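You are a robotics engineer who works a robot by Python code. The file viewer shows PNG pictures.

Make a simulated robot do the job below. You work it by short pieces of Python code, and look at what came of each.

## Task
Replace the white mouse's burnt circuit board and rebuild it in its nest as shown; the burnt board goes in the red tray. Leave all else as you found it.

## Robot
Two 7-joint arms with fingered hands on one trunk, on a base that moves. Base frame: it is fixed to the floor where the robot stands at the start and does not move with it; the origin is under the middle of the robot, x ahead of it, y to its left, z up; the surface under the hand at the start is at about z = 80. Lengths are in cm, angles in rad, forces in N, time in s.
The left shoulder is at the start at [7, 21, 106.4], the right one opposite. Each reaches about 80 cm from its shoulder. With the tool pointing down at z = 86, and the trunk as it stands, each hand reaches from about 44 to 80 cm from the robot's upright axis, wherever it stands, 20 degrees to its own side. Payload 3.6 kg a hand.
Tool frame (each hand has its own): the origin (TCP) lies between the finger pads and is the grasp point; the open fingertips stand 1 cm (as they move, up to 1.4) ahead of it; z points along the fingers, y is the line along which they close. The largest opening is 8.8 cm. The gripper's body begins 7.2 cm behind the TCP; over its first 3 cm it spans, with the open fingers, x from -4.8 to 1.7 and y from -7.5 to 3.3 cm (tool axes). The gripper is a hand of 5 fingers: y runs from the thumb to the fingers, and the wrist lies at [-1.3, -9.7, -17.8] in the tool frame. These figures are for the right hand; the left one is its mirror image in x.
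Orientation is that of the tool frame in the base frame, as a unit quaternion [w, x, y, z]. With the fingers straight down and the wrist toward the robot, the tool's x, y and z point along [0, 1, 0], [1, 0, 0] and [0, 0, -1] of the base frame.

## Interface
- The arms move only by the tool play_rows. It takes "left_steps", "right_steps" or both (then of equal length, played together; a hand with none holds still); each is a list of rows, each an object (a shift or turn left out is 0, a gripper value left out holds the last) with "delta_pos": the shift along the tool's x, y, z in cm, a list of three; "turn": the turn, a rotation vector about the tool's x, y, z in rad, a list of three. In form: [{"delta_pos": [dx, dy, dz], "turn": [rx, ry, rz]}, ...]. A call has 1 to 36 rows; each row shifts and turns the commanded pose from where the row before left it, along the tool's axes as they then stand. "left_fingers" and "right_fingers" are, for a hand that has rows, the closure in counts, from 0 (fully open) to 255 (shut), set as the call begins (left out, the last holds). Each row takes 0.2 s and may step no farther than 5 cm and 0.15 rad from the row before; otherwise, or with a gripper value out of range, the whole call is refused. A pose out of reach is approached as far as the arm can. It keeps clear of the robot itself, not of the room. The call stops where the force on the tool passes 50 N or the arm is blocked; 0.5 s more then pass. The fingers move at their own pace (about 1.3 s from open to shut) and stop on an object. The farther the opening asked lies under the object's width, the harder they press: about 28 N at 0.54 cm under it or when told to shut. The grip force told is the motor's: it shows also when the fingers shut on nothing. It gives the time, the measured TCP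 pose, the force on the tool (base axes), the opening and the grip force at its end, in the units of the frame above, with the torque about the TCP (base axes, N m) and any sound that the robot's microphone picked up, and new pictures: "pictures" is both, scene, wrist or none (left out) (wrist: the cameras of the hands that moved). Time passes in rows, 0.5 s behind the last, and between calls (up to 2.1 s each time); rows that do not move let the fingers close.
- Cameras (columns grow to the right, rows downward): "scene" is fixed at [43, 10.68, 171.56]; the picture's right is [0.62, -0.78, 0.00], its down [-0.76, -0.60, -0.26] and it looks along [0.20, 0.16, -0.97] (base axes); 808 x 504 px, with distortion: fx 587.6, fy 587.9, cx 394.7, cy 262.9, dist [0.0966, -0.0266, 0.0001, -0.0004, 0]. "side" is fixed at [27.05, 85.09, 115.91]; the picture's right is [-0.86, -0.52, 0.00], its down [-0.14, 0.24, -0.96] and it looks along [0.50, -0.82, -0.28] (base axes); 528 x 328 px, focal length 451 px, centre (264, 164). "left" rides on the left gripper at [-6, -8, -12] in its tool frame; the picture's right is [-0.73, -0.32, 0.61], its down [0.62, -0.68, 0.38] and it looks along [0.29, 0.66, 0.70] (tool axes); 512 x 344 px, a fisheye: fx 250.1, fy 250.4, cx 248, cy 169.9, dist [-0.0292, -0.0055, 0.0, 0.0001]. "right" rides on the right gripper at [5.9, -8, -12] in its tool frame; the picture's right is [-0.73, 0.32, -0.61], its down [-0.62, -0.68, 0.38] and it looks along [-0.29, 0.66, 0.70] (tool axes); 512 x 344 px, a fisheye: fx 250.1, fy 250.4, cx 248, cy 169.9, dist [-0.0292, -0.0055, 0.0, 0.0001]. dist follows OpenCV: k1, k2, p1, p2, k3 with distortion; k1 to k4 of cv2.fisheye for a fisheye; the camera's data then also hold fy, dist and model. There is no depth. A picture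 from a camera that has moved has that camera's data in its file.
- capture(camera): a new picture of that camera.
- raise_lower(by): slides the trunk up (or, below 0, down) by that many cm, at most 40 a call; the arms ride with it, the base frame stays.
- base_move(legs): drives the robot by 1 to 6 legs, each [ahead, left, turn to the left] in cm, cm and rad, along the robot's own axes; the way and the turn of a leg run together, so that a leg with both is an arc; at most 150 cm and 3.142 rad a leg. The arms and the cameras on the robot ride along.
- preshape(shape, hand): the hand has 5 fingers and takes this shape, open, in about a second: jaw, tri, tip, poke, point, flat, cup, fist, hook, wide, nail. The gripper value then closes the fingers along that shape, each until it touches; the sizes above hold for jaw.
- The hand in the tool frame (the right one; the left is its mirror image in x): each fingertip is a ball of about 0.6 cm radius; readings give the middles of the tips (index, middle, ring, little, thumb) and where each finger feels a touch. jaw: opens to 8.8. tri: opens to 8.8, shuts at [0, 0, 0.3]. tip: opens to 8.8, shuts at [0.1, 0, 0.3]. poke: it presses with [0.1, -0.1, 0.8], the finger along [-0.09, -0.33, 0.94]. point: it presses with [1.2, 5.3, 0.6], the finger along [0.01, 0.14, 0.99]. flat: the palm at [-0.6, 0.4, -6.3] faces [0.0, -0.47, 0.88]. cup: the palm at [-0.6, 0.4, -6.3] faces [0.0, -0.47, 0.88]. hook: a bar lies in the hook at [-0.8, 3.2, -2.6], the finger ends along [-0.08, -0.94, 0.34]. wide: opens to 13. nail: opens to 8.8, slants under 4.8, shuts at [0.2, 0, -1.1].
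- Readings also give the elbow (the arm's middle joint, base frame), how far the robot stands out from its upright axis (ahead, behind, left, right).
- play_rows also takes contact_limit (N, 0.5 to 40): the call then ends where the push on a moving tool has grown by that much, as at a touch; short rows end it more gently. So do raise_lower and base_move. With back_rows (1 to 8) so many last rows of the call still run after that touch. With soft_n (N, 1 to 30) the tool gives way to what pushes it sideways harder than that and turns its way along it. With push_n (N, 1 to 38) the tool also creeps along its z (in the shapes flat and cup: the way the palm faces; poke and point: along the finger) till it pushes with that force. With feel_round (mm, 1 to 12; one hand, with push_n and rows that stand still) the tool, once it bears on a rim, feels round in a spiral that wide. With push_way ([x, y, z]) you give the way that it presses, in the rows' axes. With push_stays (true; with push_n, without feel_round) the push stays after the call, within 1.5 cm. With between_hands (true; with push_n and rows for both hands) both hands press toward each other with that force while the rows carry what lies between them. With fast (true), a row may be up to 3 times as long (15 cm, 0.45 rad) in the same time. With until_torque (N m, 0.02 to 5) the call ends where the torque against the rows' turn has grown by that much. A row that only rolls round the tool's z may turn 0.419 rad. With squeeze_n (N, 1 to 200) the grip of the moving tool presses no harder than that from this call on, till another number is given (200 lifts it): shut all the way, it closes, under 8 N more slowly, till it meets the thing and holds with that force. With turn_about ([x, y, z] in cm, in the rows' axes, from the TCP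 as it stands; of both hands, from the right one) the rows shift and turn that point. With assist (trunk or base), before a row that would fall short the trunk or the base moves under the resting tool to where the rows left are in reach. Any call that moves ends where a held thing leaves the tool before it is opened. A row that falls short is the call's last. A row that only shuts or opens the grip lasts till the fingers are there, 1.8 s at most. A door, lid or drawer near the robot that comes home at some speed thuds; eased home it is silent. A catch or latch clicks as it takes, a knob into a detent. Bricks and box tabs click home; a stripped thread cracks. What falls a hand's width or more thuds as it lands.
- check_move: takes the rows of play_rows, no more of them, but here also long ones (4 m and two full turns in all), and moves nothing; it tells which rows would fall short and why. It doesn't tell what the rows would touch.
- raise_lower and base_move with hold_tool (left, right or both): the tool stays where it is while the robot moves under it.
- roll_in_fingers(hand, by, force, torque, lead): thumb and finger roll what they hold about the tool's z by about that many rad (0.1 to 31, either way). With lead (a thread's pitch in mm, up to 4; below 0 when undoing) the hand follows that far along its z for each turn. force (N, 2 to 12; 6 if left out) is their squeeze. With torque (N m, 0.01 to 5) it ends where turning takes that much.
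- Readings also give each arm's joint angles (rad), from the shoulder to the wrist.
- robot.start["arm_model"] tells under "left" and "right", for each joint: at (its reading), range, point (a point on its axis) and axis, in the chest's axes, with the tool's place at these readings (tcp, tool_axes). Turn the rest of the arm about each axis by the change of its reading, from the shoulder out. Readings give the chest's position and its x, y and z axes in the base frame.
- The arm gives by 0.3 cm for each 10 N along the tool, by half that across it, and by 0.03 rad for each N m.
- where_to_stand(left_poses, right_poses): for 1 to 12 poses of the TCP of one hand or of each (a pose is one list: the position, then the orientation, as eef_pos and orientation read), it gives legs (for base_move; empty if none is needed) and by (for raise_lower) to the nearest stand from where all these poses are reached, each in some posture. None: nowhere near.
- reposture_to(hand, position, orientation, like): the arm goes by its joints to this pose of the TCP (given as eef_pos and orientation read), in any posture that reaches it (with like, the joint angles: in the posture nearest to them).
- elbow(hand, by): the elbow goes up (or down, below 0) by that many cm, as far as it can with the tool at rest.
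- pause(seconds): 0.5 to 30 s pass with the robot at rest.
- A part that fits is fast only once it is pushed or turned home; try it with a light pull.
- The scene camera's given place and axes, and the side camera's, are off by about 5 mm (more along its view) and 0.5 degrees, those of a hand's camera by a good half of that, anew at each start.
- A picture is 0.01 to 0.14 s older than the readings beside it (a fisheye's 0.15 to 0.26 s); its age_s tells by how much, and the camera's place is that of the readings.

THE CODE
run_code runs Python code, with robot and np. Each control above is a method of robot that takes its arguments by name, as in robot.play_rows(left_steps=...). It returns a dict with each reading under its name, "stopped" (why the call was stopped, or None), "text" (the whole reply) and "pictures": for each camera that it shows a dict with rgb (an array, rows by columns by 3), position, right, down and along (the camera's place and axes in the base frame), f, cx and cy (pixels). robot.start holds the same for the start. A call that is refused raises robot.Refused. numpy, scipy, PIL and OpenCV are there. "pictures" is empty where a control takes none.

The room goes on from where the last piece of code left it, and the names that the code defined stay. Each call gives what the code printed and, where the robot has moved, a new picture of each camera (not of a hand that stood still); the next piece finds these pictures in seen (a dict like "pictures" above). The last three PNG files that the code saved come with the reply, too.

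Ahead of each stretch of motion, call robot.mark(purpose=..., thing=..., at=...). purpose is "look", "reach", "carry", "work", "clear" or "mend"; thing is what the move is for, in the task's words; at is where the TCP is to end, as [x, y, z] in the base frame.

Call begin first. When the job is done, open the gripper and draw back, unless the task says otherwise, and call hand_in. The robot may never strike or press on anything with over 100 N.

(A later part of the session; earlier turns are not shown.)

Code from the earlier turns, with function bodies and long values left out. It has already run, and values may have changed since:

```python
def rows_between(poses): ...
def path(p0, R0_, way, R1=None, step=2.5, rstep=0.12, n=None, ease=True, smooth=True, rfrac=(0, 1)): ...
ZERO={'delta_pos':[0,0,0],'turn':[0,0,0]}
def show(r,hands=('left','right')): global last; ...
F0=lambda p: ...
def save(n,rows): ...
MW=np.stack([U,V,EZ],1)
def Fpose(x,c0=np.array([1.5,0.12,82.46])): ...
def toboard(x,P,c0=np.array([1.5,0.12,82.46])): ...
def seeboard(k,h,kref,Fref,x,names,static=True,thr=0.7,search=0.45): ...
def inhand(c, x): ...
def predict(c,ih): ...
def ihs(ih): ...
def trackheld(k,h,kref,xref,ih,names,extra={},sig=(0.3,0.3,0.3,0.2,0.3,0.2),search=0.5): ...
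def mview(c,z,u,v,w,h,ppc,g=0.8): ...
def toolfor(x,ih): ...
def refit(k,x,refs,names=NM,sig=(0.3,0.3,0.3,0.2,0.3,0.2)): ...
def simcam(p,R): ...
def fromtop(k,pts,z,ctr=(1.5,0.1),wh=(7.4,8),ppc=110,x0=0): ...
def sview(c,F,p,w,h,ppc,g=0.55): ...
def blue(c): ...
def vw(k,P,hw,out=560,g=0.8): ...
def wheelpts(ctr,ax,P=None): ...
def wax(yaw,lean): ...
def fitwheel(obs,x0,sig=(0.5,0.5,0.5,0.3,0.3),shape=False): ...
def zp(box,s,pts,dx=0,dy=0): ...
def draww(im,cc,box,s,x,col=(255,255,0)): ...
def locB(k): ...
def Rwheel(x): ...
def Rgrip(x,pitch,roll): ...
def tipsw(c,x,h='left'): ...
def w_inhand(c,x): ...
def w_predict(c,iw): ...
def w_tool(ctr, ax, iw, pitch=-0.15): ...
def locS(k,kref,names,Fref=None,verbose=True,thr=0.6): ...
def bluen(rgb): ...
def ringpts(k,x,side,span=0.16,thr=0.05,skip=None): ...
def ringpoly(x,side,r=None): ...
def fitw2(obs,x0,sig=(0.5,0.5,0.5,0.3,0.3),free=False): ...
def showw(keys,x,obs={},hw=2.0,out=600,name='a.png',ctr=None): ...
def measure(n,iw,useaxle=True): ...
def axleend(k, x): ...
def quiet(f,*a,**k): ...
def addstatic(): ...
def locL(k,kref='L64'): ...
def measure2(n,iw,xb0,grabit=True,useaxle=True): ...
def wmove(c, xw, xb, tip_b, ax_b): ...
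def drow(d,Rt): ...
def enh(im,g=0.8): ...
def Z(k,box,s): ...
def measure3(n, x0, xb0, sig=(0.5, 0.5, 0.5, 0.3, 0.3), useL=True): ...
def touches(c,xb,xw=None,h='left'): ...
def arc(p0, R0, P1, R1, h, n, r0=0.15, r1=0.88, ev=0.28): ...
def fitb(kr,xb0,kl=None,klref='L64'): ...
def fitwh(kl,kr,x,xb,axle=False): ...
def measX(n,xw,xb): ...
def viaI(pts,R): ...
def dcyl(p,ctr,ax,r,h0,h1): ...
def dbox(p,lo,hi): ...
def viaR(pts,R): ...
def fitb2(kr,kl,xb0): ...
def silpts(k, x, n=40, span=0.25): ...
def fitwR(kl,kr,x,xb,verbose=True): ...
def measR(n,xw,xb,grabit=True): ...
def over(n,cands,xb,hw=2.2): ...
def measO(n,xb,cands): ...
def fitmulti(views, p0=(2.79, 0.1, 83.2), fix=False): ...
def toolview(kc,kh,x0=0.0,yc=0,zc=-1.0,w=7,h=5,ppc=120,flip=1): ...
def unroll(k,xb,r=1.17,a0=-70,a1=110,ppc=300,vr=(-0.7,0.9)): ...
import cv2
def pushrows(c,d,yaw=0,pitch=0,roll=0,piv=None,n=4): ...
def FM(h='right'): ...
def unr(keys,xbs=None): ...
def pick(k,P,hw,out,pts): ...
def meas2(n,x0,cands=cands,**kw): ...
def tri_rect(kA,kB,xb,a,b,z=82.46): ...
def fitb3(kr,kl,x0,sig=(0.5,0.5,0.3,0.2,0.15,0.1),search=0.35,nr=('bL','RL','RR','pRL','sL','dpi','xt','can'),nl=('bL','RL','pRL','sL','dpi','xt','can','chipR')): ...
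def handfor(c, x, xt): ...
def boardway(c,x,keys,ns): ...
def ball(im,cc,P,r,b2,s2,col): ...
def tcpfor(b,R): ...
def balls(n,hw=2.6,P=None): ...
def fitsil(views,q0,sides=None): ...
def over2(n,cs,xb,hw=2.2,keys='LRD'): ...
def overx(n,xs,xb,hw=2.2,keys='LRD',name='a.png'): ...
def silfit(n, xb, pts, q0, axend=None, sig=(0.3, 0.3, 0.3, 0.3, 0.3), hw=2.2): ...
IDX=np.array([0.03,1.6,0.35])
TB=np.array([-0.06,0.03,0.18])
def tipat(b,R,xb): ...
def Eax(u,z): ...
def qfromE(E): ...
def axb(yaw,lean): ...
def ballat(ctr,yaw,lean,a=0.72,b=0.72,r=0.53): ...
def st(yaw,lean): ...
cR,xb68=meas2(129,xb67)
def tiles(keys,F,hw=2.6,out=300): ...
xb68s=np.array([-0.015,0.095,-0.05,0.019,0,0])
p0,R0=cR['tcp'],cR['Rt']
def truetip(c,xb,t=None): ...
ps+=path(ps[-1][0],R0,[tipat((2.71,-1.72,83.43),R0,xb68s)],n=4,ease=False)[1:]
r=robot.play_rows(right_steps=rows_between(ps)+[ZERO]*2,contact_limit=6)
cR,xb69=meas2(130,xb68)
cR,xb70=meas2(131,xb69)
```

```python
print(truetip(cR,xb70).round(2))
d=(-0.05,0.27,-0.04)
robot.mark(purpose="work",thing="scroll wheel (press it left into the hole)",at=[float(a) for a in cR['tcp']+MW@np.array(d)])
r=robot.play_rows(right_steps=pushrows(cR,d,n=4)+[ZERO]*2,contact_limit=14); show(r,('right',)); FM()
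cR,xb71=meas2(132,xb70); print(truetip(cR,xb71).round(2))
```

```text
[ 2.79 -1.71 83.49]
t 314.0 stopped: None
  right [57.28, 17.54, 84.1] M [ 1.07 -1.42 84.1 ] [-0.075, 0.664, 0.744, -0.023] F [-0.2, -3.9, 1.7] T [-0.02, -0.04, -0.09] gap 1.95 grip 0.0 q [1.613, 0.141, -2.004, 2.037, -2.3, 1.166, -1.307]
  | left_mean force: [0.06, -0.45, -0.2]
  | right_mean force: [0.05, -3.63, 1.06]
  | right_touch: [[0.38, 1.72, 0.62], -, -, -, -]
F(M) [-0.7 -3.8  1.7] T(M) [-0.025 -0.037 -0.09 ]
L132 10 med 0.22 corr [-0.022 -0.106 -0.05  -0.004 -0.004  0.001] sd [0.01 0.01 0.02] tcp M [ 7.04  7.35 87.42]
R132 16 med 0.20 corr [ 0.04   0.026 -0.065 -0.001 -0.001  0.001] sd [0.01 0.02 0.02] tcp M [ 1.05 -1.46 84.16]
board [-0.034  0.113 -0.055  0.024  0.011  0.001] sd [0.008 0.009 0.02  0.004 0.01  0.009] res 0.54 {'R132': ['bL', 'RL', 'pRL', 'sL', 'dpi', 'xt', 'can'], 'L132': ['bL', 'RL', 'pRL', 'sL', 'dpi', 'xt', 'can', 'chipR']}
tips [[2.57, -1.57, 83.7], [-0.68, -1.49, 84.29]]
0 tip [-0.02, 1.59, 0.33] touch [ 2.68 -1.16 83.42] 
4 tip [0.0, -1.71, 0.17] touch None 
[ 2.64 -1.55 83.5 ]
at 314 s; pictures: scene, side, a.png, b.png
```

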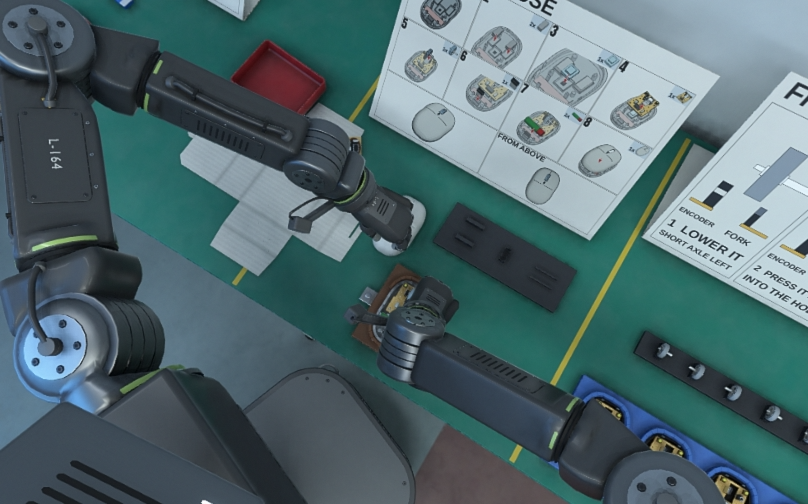

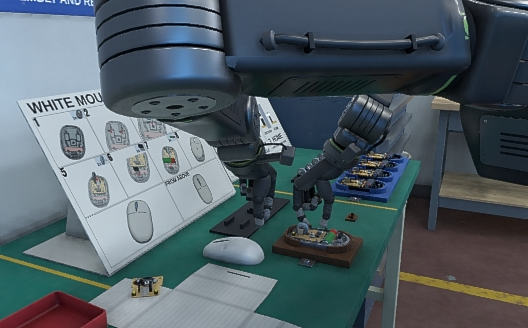

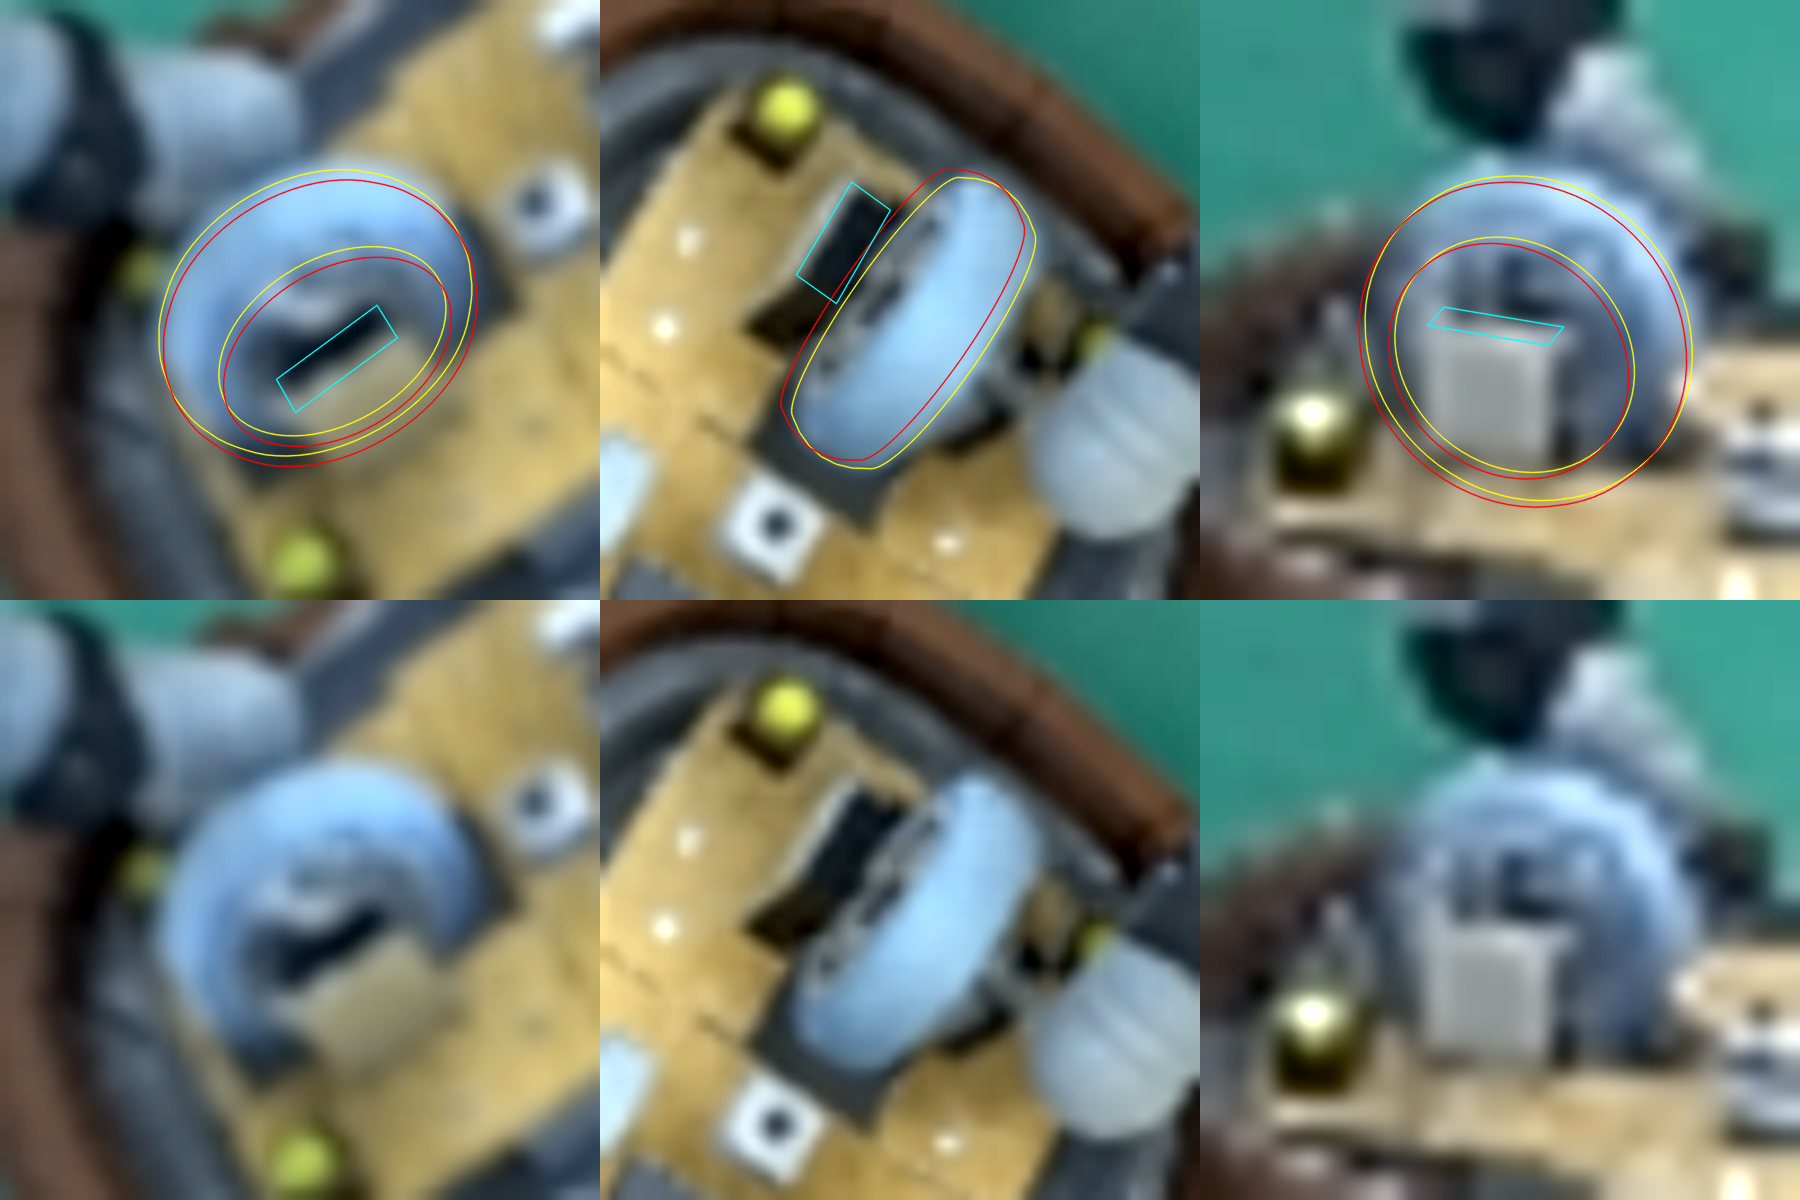

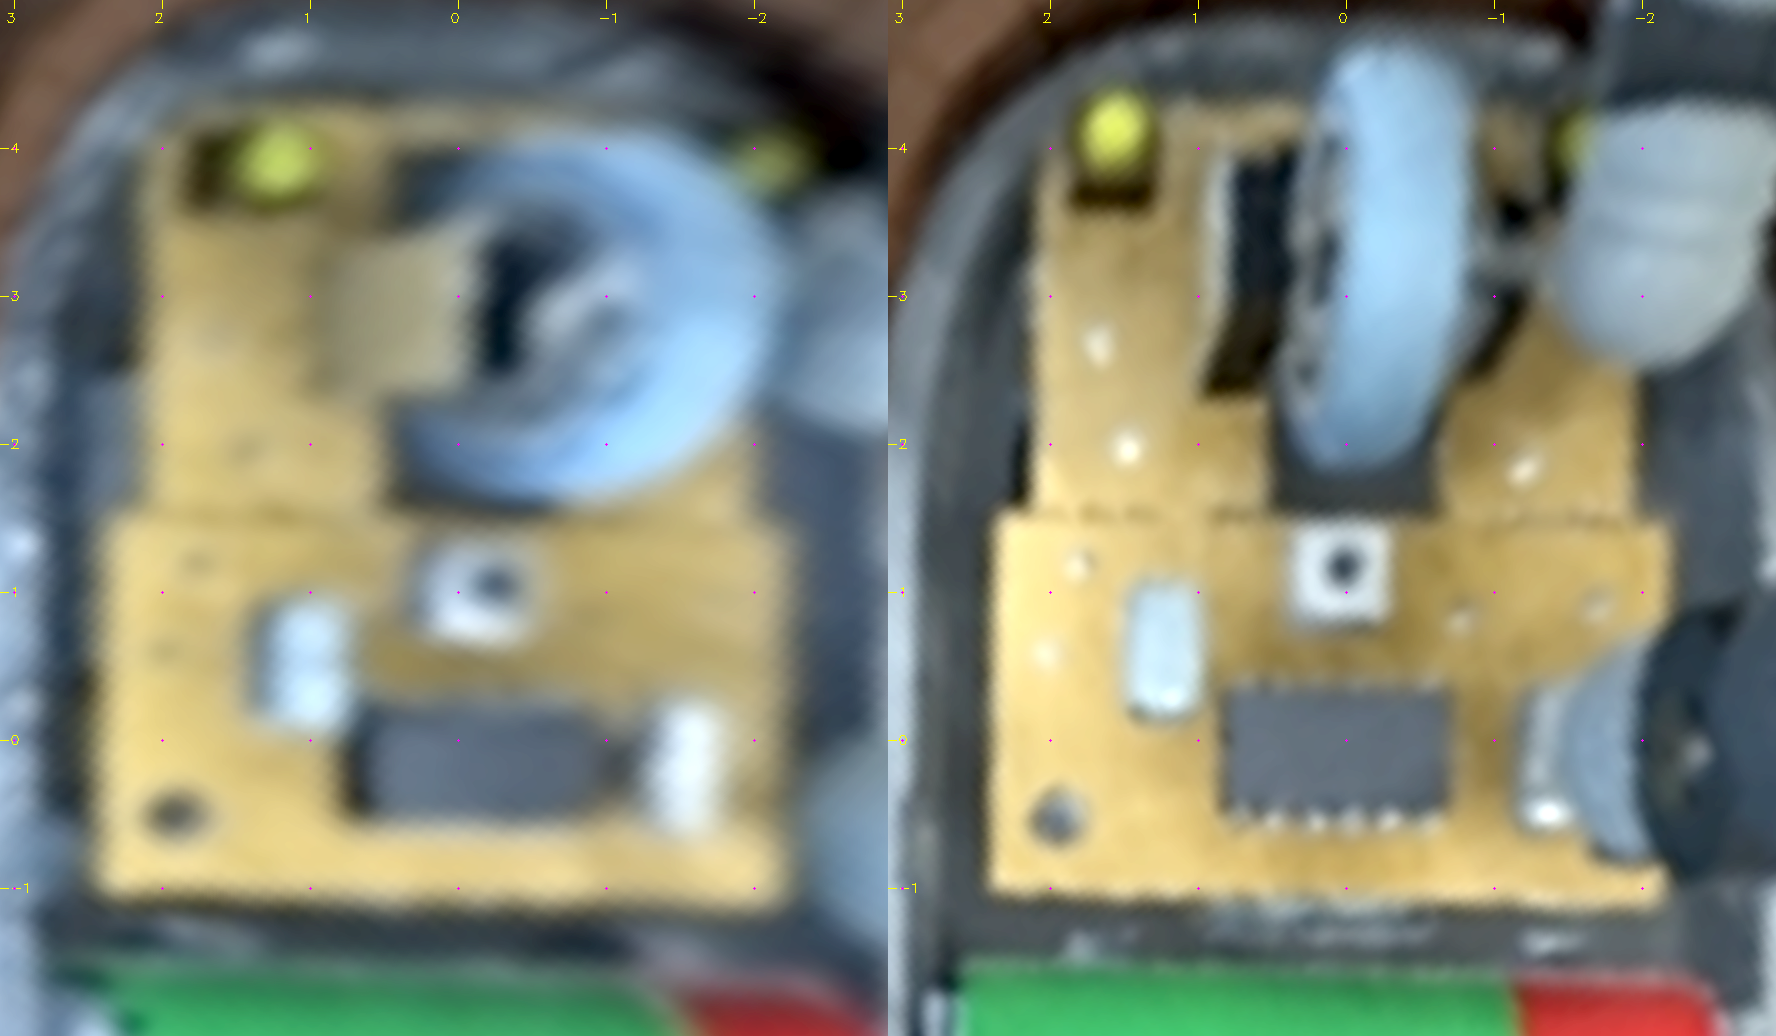

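```python
d=(0.03,0.30,-0.05)
robot.mark(purpose="work",thing="scroll wheel (press it left into the hole)",at=[float(a) for a in cR['tcp']+MW@np.array(d)])
r=robot.play_rows(right_steps=pushrows(cR,d,n=4)+[ZERO]*2,contact_limit=14); show(r,('right',)); FM()
cR,xb72=meas2(133,xb71); print(truetip(cR,xb72).round(2))
```

```text
t 315.4 stopped: None
  right [57.32, 17.53, 84.13] M [ 1.11 -1.43 84.13] [-0.072, 0.664, 0.744, -0.022] F [0.1, -9.5, 4.8] T [-0.04, -0.09, -0.13] gap 1.83 grip 0.0 q [1.611, 0.133, -2.002, 2.032, -2.3, 1.173, -1.306]
  | left_mean force: [0.2, -0.13, -0.07]
  | right_mean force: [0.17, -9.33, 4.91]
  | right_touch: [[0.36, 1.64, 0.66], -, -, -, -]
F(M) [-1.  -9.4  4.8] T(M) [-0.05  -0.085 -0.13 ]
L133 10 med 0.22 corr [ 0.049 -0.067 -0.114 -0.003 -0.003  0.003] sd [0.01 0.01 0.02] tcp M [ 6.99  7.27 87.45]
R133 17 med 0.17 corr [ 0.05   0.125 -0.086  0.     0.001 -0.002] sd [0.01 0.01 0.02] tcp M [ 1.11 -1.37 84.17]
board [-0.013  0.113 -0.074  0.028  0.004 -0.003] sd [0.009 0.01  0.021 0.004 0.011 0.01 ] res 0.85 {'R133': ['bL', 'RL', 'pRL', 'sL', 'dpi', 'can'], 'L133': ['bL', 'RL', 'pRL', 'sL', 'dpi', 'xt', 'chipR']}
tips [[2.45, -1.52, 83.87], [-0.63, -1.4, 84.31]]
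0 tip [-0.02, 1.41, 0.19] touch [ 2.64 -1.11 83.41] 
4 tip [0.0, -1.71, 0.17] touch None 
[ 2.68 -1.49 83.51]
at 316 s; pictures: scene, side, a.png, b.png
```

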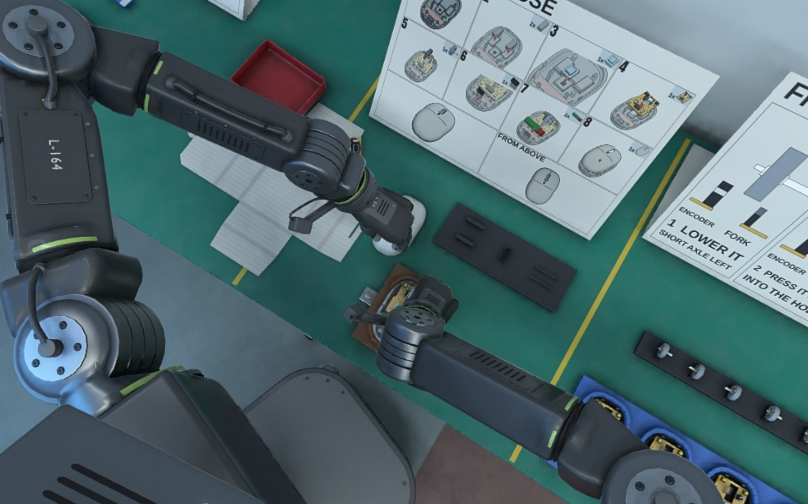

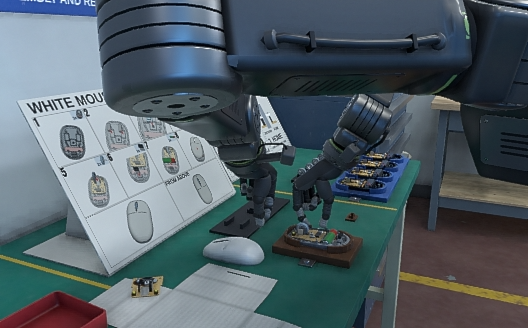

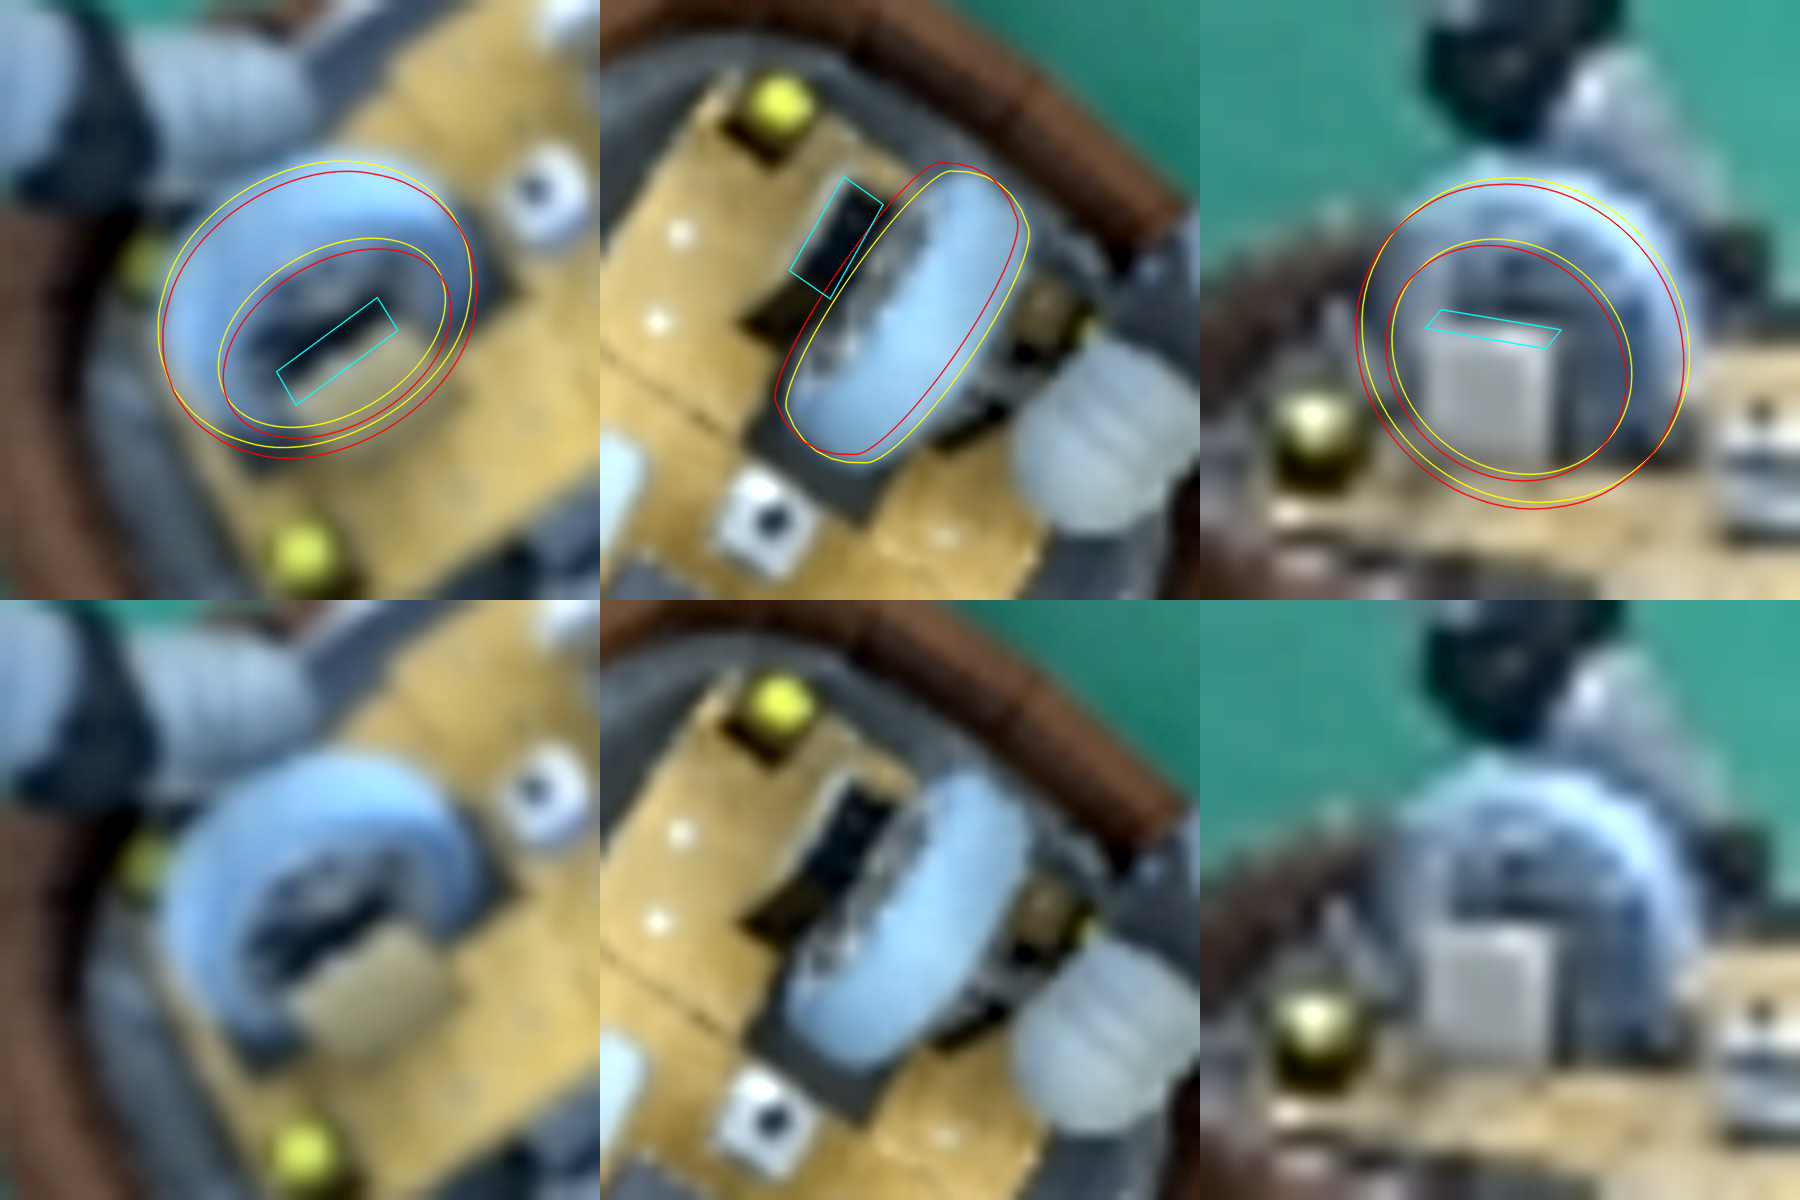

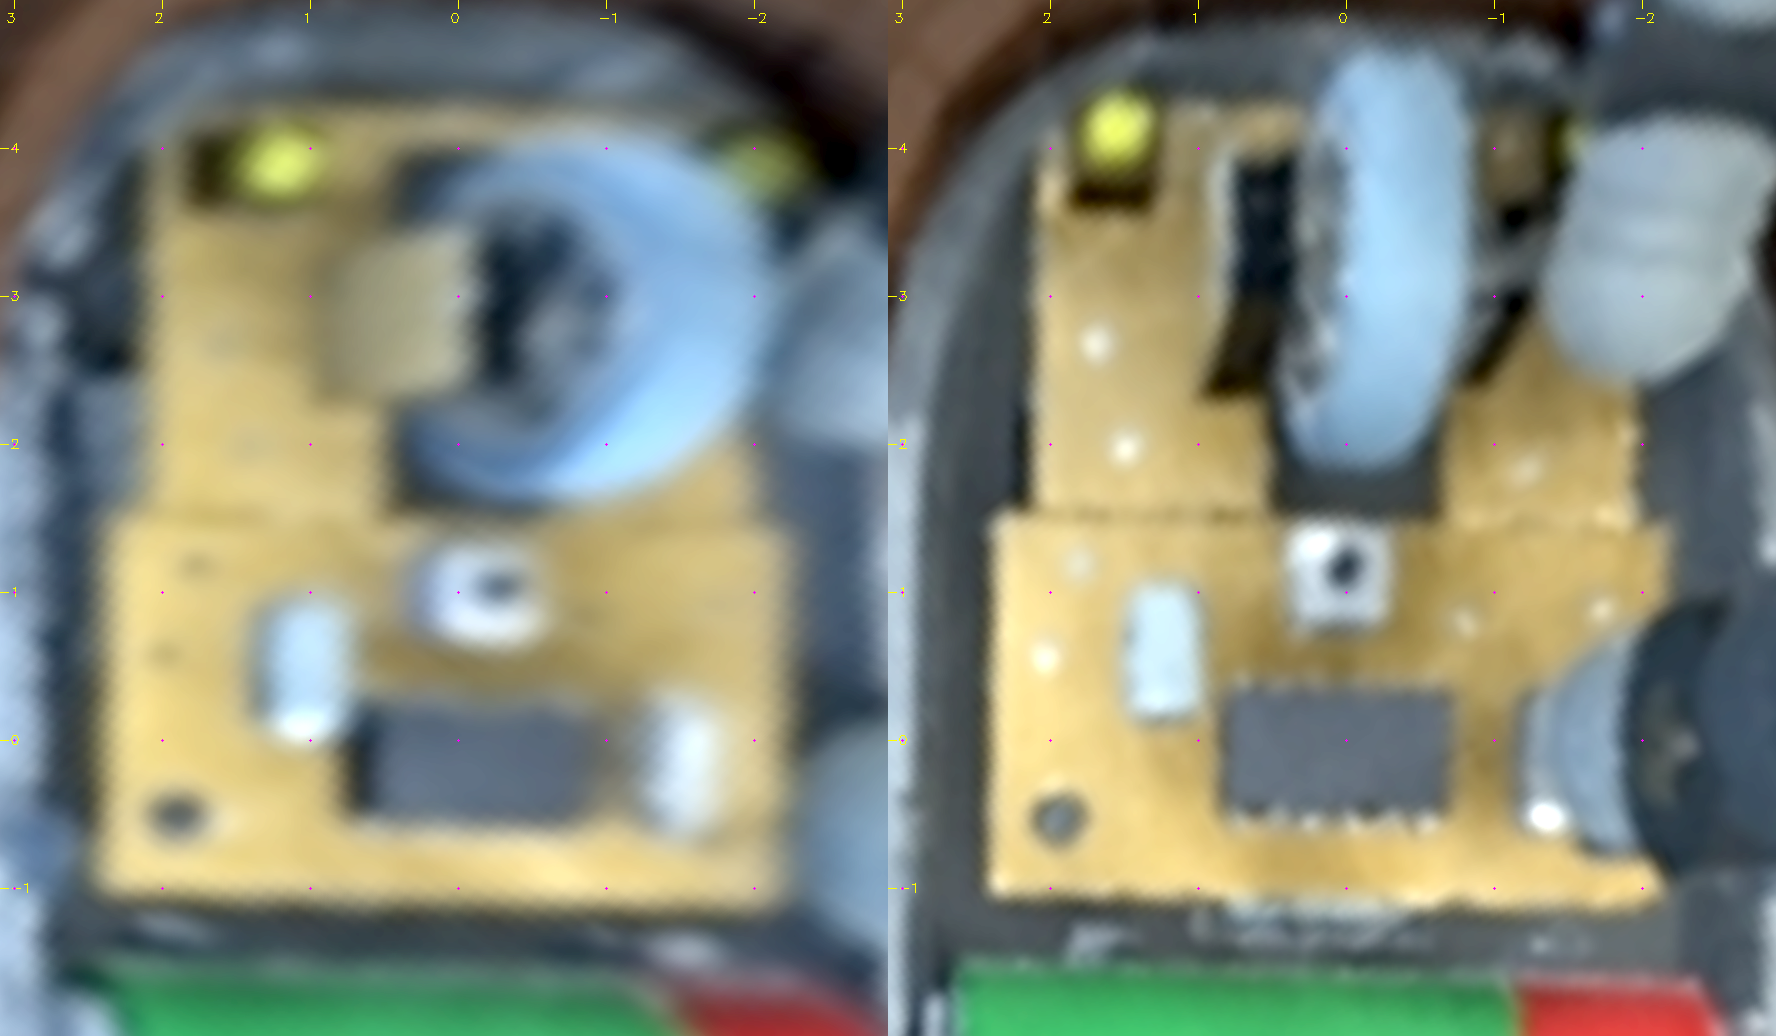

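```python
d=(0.03,0.32,-0.02)
robot.mark(purpose="work",thing="scroll wheel (press it left into the hole)",at=[float(a) for a in cR['tcp']+MW@np.array(d)])
r=robot.play_rows(right_steps=pushrows(cR,d,n=4)+[ZERO]*2,contact_limit=14); show(r,('right',)); FM()
cR,xb73=meas2(134,xb72); print(truetip(cR,xb73).round(2))
```

```text
t 317.0 stopped: None
  right [57.34, 17.57, 84.12] M [ 1.13 -1.4  84.12] [-0.071, 0.666, 0.742, -0.023] F [-2.6, -18.1, 7.1] T [-0.12, -0.04, -0.21] gap 1.95 grip 0.0 q [1.611, 0.124, -2.0, 2.023, -2.295, 1.18, -1.302]
  | left_mean force: [-0.27, -0.52, -0.22]
  | right_mean force: [-2.02, -17.24, 6.78]
  | right_touch: [[0.28, 1.71, 0.62], -, -, -, -]
F(M) [ -4.7 -17.7   7.1] T(M) [-0.124 -0.025 -0.21 ]
L134 10 med 0.19 corr [ 0.068 -0.07  -0.047 -0.002 -0.003  0.003] sd [0.01 0.01 0.02] tcp M [ 6.94  7.14 87.48]
R134 18 med 0.19 corr [ 0.044  0.126 -0.077  0.     0.    -0.002] sd [0.01 0.01 0.02] tcp M [ 1.13 -1.33 84.17]
board [-0.007  0.126 -0.076  0.031  0.022  0.002] sd [0.009 0.01  0.021 0.004 0.011 0.009] res 0.57 {'R134': ['bL', 'RL', 'pRL', 'sL', 'dpi', 'can'], 'L134': ['bL', 'RL', 'pRL', 'sL', 'dpi', 'xt', 'chipR']}
tips [[2.45, -1.48, 83.91], [-0.64, -1.33, 84.32]]
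0 tip [-0.02, 1.41, 0.19] touch [ 2.71 -1.17 83.46] 
4 tip [0.0, -1.71, 0.17] touch None 
[ 2.68 -1.46 83.55]
at 317 s; pictures: scene, side, a.png, b.png
```

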